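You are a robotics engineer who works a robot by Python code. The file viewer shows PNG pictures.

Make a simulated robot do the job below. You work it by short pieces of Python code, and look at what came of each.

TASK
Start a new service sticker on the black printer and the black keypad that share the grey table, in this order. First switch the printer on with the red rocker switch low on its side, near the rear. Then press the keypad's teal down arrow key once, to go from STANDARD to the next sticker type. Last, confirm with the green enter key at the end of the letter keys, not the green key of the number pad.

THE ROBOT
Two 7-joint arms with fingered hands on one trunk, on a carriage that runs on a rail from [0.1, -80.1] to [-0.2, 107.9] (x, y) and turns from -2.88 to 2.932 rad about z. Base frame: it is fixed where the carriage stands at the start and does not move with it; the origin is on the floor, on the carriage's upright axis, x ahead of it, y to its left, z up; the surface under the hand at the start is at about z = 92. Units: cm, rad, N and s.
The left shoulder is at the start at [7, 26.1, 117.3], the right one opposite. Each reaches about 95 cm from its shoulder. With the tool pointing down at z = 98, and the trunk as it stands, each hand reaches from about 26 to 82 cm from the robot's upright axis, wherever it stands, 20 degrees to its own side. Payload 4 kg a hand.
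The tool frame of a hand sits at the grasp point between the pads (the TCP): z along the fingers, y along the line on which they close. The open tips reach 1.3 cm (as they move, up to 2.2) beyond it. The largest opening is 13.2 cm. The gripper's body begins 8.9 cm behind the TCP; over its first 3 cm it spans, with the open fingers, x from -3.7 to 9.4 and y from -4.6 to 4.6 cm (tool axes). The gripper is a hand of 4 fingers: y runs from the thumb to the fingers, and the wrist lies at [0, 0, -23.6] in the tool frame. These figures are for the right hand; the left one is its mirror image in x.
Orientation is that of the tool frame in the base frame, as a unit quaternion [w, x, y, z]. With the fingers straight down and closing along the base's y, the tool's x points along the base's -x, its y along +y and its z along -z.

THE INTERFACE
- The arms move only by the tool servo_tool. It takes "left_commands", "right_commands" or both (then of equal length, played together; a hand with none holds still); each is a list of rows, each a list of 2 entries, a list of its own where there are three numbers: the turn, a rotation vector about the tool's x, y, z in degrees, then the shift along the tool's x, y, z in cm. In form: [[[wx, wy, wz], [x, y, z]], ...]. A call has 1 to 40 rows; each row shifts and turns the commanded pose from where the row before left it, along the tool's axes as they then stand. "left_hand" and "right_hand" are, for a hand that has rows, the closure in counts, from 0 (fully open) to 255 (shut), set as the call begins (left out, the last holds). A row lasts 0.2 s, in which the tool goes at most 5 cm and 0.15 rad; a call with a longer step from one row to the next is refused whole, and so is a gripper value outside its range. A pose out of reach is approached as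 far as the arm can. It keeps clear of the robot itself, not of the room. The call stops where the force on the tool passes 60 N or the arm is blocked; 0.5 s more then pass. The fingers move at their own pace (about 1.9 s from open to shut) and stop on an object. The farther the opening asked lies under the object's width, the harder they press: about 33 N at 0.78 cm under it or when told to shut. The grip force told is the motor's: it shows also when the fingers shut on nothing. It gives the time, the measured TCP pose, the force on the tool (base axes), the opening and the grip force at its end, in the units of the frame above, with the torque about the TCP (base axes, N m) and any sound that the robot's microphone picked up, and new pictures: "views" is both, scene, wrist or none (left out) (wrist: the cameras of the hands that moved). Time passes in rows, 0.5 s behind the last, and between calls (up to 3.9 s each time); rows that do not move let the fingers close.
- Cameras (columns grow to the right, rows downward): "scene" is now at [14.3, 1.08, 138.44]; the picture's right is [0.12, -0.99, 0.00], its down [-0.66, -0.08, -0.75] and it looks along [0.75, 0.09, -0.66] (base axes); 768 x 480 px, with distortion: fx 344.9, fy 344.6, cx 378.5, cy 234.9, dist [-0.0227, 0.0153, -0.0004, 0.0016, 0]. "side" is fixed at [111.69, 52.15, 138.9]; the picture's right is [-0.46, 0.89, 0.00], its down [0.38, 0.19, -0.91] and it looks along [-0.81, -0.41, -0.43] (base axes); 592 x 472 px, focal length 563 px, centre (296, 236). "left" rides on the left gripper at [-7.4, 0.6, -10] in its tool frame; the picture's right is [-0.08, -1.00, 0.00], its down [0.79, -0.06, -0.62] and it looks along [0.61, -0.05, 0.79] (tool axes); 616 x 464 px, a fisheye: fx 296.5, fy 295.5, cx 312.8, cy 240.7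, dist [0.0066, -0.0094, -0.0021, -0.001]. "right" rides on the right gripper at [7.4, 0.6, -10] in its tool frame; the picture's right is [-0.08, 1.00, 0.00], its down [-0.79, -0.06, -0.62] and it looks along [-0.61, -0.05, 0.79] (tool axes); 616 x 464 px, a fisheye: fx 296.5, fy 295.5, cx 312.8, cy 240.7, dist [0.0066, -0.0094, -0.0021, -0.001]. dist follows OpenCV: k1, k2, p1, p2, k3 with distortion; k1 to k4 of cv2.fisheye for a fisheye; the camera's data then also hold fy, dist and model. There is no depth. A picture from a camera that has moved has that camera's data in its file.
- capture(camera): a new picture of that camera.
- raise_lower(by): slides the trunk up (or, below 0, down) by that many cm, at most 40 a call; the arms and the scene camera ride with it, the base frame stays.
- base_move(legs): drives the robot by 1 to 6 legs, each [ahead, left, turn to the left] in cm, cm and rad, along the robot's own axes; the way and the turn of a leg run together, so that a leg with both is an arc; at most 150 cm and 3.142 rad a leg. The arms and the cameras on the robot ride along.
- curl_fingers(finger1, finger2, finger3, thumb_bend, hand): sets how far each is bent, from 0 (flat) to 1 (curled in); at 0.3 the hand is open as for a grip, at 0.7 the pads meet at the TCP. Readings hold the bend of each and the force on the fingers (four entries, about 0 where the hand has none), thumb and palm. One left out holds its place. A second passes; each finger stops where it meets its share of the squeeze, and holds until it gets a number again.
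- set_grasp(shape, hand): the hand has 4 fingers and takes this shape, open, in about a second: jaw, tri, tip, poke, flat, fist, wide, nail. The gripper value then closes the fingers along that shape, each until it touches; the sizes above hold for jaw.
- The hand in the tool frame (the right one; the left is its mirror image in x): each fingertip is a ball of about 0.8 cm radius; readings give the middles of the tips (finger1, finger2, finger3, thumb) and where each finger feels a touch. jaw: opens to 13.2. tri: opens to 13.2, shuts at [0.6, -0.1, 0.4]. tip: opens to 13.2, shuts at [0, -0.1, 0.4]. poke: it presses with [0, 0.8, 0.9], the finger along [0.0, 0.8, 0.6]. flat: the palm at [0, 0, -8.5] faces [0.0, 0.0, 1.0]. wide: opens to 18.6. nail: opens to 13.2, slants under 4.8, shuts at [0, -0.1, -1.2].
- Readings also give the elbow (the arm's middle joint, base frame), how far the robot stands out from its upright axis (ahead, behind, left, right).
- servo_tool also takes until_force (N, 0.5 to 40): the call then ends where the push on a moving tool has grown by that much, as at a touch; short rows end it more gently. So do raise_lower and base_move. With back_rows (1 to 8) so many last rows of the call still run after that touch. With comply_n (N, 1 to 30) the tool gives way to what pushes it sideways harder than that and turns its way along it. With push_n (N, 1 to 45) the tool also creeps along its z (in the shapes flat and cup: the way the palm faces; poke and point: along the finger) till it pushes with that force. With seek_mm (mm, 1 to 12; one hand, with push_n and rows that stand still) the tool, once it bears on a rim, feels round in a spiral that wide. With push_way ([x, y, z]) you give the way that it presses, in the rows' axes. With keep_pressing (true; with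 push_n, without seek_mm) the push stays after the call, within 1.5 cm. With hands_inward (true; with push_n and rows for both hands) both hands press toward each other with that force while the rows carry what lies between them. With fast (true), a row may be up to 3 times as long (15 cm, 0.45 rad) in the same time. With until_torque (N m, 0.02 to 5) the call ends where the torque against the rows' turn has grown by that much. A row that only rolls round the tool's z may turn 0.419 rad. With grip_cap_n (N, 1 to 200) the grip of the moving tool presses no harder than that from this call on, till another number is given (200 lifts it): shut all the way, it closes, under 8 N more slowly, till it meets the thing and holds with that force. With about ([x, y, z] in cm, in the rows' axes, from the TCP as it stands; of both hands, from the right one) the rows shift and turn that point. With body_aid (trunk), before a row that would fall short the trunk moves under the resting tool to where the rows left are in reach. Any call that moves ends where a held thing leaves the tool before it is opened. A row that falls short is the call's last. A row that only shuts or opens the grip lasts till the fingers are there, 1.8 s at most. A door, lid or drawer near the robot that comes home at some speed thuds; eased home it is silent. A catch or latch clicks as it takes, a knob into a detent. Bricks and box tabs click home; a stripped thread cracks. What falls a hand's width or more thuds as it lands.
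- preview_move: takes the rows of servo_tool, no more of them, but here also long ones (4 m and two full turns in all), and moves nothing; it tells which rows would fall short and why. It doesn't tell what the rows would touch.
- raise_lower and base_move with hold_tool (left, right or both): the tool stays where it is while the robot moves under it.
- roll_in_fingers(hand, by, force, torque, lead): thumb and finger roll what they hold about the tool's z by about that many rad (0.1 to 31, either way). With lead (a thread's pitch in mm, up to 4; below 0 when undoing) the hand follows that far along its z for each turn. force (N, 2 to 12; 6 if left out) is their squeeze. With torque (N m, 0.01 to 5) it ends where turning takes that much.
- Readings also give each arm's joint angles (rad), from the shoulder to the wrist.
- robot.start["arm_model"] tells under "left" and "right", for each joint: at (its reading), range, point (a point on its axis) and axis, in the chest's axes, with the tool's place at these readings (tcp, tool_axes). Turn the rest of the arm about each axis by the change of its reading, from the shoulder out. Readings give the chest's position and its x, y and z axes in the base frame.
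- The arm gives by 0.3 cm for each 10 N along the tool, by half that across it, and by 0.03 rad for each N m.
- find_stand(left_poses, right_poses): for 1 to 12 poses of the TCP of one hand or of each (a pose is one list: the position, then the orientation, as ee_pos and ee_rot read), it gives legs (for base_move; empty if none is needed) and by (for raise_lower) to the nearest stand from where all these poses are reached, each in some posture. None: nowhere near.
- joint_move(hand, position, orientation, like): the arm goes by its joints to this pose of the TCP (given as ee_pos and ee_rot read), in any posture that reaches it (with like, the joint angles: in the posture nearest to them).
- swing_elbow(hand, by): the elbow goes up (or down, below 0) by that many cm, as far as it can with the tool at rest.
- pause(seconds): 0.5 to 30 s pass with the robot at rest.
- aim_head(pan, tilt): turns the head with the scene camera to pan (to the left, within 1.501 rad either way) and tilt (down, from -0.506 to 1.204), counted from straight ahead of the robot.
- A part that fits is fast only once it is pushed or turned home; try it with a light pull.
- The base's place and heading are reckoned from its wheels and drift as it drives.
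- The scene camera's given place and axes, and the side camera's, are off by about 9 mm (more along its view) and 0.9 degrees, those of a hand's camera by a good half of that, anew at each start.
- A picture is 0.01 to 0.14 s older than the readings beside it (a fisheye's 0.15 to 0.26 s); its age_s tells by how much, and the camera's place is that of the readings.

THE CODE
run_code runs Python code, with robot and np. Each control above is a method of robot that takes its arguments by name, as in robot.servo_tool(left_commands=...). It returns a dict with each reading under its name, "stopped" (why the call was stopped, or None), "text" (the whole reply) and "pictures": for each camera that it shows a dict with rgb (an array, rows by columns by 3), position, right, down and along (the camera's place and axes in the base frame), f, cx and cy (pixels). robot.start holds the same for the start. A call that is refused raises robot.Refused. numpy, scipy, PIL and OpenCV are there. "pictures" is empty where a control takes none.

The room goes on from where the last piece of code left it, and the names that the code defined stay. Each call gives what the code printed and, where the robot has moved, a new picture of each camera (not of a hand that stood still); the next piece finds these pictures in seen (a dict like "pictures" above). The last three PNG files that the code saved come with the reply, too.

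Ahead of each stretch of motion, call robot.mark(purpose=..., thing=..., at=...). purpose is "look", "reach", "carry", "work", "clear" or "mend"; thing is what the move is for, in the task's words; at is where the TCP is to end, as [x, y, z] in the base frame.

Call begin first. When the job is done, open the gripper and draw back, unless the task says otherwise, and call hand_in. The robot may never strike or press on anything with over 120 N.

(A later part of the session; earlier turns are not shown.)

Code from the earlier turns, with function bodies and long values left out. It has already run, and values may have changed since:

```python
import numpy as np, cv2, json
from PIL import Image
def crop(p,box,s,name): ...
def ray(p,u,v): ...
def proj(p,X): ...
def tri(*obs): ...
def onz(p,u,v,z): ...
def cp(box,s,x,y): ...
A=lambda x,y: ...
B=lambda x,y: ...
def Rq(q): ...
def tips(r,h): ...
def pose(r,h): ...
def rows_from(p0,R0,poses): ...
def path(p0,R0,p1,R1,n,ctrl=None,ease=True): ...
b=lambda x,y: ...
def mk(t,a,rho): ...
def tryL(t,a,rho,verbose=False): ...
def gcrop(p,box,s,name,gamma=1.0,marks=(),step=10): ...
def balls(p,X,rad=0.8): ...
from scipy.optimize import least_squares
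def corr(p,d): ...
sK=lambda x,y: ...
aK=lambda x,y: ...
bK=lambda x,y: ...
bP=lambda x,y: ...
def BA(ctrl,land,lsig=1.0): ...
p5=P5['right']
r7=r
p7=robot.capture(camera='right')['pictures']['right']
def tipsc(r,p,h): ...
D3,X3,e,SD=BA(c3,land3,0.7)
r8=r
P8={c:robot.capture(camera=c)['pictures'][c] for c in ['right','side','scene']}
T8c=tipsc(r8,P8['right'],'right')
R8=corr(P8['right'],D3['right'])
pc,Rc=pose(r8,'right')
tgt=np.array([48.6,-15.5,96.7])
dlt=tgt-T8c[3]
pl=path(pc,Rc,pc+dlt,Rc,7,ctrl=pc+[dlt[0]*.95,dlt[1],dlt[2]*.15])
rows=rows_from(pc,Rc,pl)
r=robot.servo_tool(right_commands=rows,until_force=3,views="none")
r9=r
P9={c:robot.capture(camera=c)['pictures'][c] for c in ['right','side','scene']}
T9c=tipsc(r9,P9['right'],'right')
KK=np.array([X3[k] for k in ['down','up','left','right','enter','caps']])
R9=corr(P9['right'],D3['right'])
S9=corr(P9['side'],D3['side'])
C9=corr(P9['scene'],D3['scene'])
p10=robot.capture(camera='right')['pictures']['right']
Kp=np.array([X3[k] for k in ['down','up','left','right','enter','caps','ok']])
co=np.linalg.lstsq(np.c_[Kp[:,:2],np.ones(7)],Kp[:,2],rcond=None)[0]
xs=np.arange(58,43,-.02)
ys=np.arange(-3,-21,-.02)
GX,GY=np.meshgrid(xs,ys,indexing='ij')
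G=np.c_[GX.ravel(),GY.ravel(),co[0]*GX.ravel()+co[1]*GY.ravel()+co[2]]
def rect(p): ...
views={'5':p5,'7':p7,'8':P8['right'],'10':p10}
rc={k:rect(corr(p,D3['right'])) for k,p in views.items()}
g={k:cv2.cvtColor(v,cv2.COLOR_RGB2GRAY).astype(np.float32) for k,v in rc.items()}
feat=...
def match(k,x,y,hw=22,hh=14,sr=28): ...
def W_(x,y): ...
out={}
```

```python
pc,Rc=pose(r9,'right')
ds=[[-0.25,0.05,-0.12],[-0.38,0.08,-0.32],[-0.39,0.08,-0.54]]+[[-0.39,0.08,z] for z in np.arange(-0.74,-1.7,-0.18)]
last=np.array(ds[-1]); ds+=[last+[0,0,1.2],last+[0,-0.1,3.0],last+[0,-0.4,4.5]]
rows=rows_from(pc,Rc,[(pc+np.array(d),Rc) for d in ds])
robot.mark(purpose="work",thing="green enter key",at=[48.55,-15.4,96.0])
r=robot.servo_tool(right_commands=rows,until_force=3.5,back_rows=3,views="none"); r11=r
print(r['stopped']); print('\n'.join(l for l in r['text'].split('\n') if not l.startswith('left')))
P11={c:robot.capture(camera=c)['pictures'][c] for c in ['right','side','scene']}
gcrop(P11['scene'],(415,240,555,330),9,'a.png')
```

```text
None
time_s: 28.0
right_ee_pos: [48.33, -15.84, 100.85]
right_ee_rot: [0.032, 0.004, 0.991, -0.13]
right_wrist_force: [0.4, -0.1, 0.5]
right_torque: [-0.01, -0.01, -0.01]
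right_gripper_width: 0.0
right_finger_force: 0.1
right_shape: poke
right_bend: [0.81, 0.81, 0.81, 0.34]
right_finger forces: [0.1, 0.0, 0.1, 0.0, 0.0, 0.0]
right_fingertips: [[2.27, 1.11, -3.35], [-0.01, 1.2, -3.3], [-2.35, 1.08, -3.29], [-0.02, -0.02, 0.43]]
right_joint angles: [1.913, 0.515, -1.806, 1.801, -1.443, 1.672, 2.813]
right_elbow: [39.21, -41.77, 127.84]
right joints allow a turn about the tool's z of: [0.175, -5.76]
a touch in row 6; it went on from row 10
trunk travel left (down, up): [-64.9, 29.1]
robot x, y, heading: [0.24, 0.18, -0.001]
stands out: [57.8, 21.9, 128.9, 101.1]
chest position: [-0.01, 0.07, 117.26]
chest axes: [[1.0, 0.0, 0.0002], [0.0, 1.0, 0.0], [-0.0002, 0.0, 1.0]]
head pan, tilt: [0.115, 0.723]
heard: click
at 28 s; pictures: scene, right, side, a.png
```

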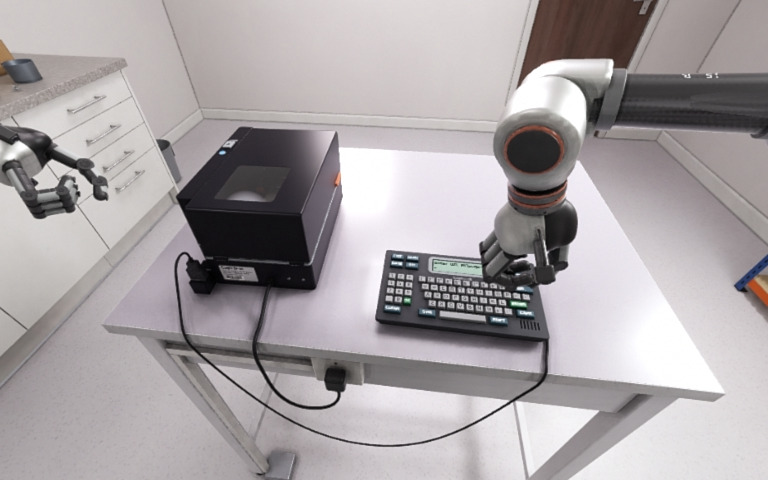

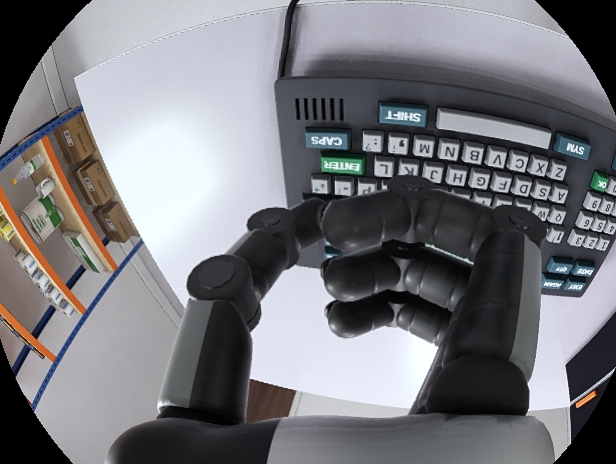

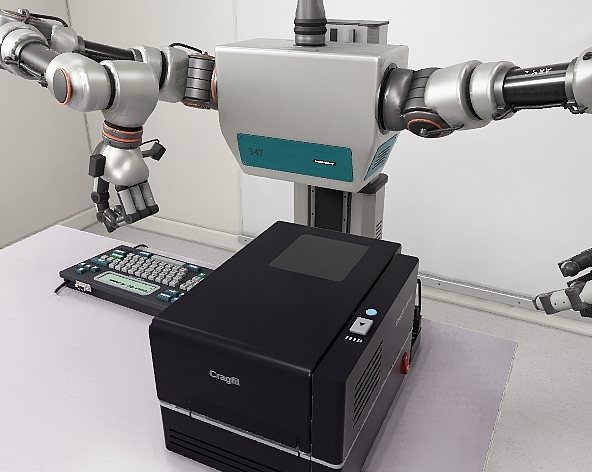

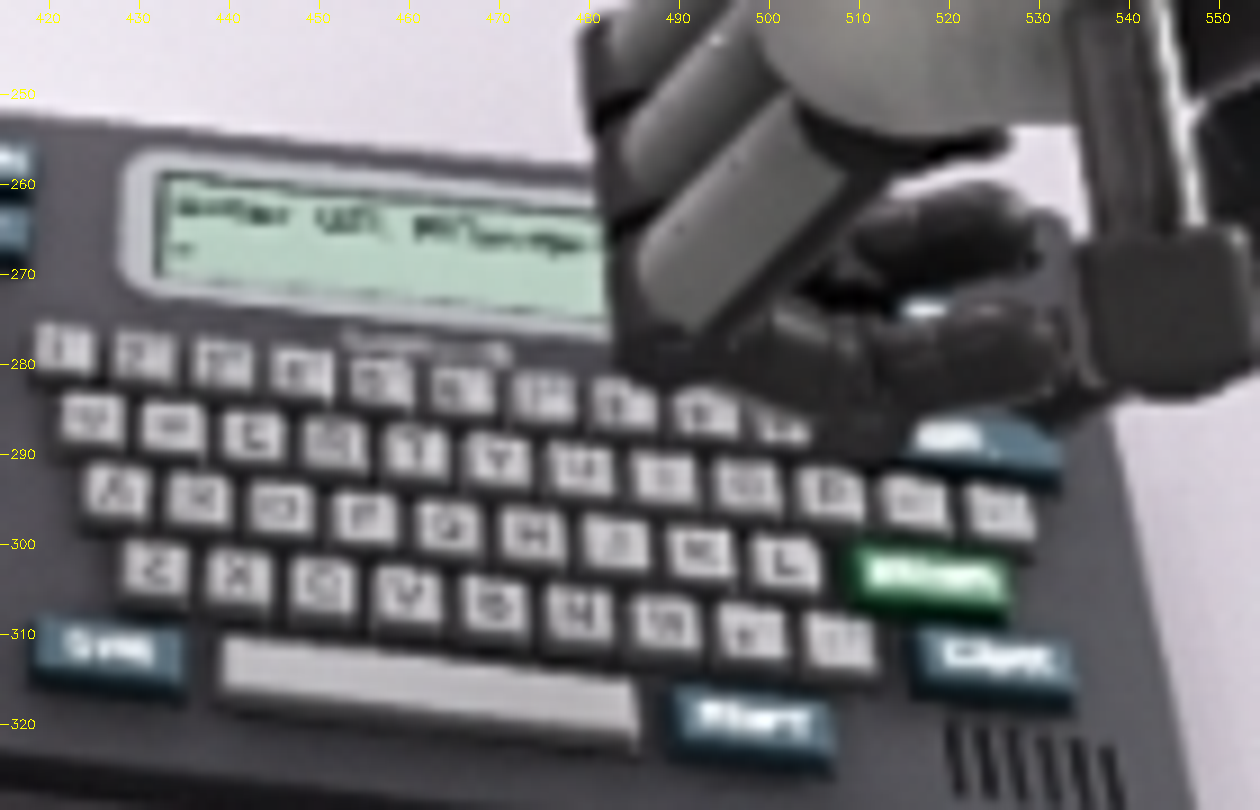

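```python
pc,Rc=pose(r11,'right'); pe=np.array([53.,-21.,114.])
rows=rows_from(pc,Rc,path(pc,Rc,pe,Rc,7,ctrl=[49,-17,109]))
pv=robot.preview_move(right_commands=rows); print(pv['text'])
if 'every row is in reach' in pv['text']:
    robot.mark(purpose="clear",thing="keypad",at=pe.tolist())
    r=robot.servo_tool(right_commands=rows,views="none"); print(r['stopped'])
    r=robot.set_grasp(shape="jaw",hand="right")
    robot.mark(purpose="clear",thing="printer",at=list(r['left_ee_pos']))
    r=robot.set_grasp(shape="jaw",hand="left"); print(r['text'])
    PF={c:robot.capture(camera=c)['pictures'][c] for c in ['right','side','scene']}
    Image.fromarray(rect(corr(PF['right'],D3['right']))).save('a.png')
    gcrop(PF['side'],(340,290,460,400),7,'b.png',.7)
```

```text
every row is in reach
right fingertips at the last pose, as now bent (base frame): [[50.5, -19.1, 116.7], [52.8, -19.1, 116.8], [55.1, -19.1, 117.0], [53.0, -21.1, 113.5]]
None
time_s: 31.8
left_ee_pos: [52.9, 51.7, 106.8]
left_ee_rot: [-0.281, -0.54, 0.703, -0.368]
left_wrist_force: [-0.4, 0.5, -0.7]
left_torque: [0.02, -0.01, 0.0]
left_gripper_width: 13.12
left_finger_force: 0.0
left_shape: jaw
left_bend: [0.31, 0.31, 0.31, 0.31]
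left_finger forces: [0.1, 0.0, 0.1, 0.0, 0.0, 0.1]
left_fingertips: [[-2.32, 7.21, 0.58], [0.04, 7.24, 0.6], [2.28, 7.27, 0.6], [-0.02, -7.21, 0.55]]
left_joint angles: [-0.826, 2.049, 0.161, 1.038, -0.035, 1.669, -0.831]
left_elbow: [21.84, 59.03, 126.56]
right_ee_pos: [52.89, -20.96, 114.01]
right_ee_rot: [0.032, 0.004, 0.991, -0.131]
right_wrist_force: [-0.3, 0.3, -0.7]
right_torque: [0.0, -0.05, -0.04]
right_gripper_width: 13.17
right_finger_force: 0.2
right_shape: jaw
right_bend: [0.3, 0.3, 0.3, 0.29]
right_finger forces: [0.0, 0.0, 0.1, 0.0, 0.1, 0.0]
right_fingertips: [[2.26, 7.41, 0.5], [0.02, 7.4, 0.47], [-2.35, 7.34, 0.53], [-0.06, -7.6, 0.42]]
right_joint angles: [2.171, 0.565, -1.869, 1.571, -1.285, 1.789, 2.491]
right_elbow: [35.01, -43.34, 135.35]
trunk travel left (down, up): [-64.9, 29.1]
robot x, y, heading: [0.24, 0.18, -0.001]
stands out: [61.8, 21.9, 128.9, 101.1]
chest position: [0.01, 0.07, 117.29]
chest axes: [[1.0, 0.0, 0.0], [0.0, 1.0, 0.0], [0.0, 0.0, 1.0]]
head pan, tilt: [0.115, 0.723]
at 32 s; pictures: scene, right, left, side, a.png, b.png
```

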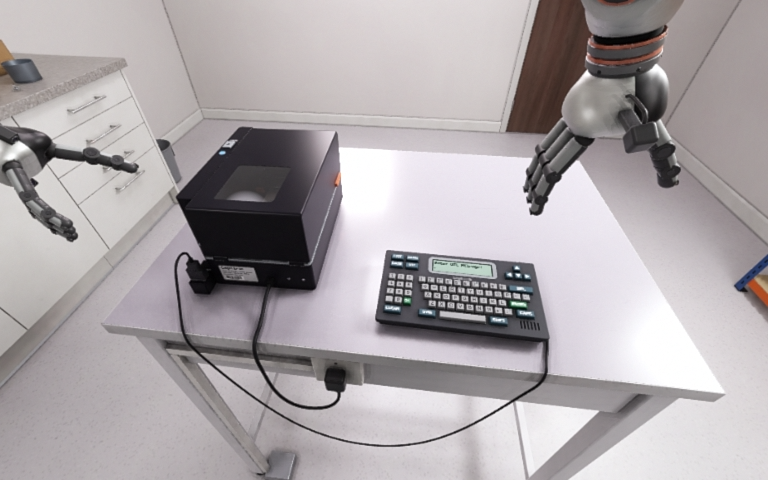

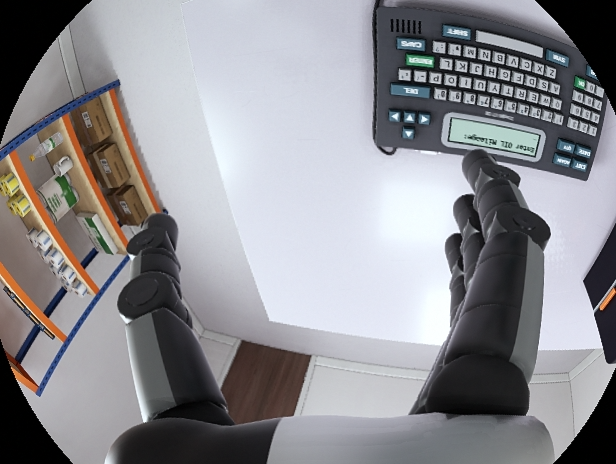

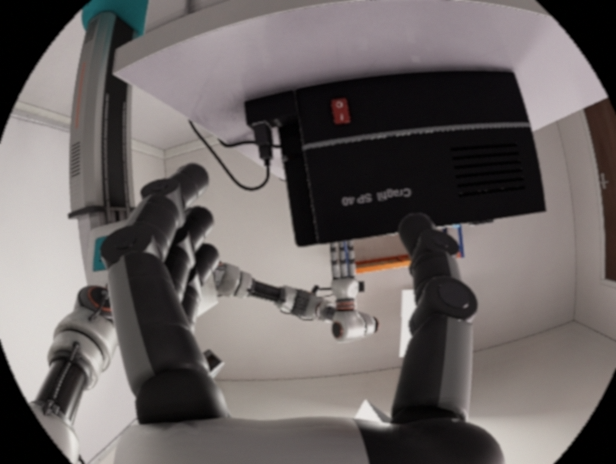

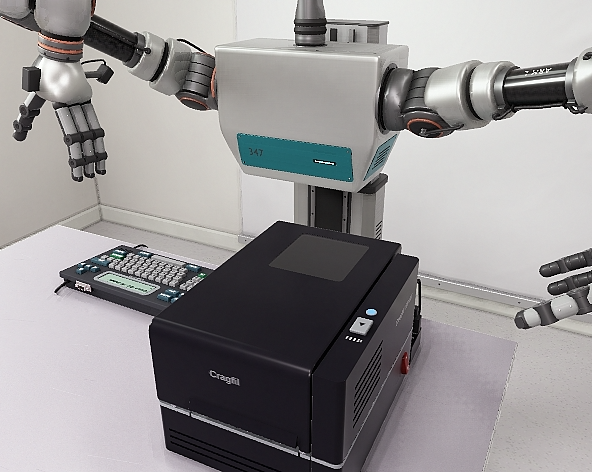

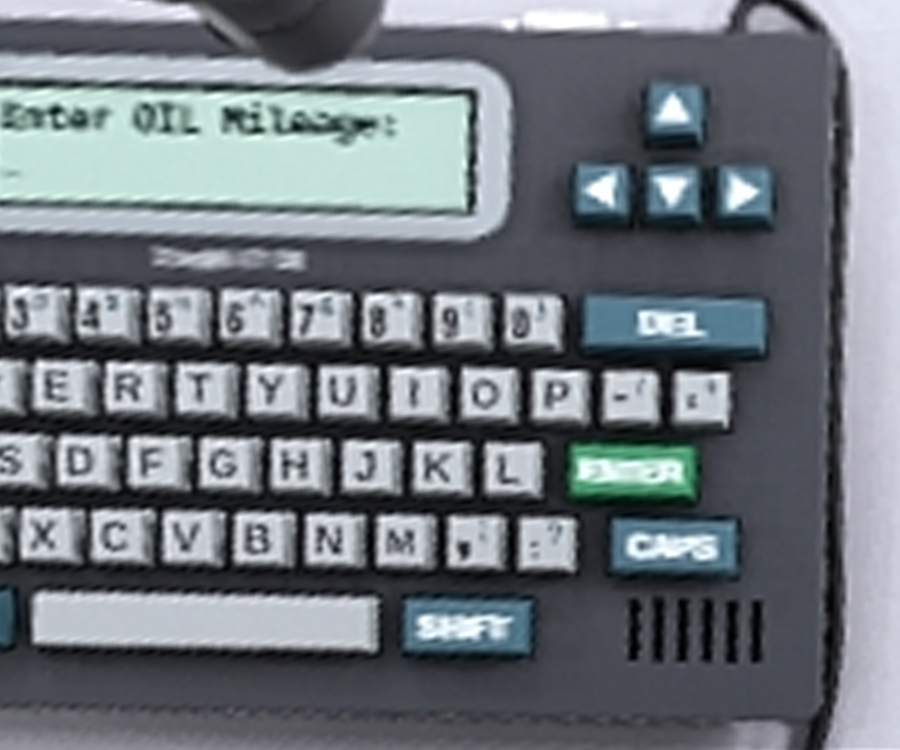

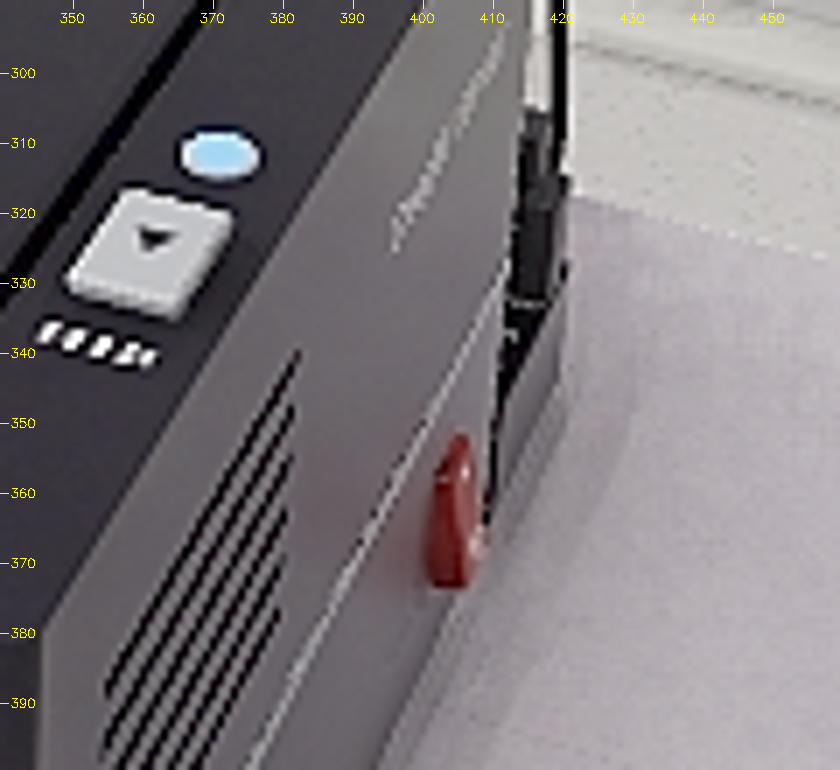

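Request:
hand_in()

```text
Handed in.
```

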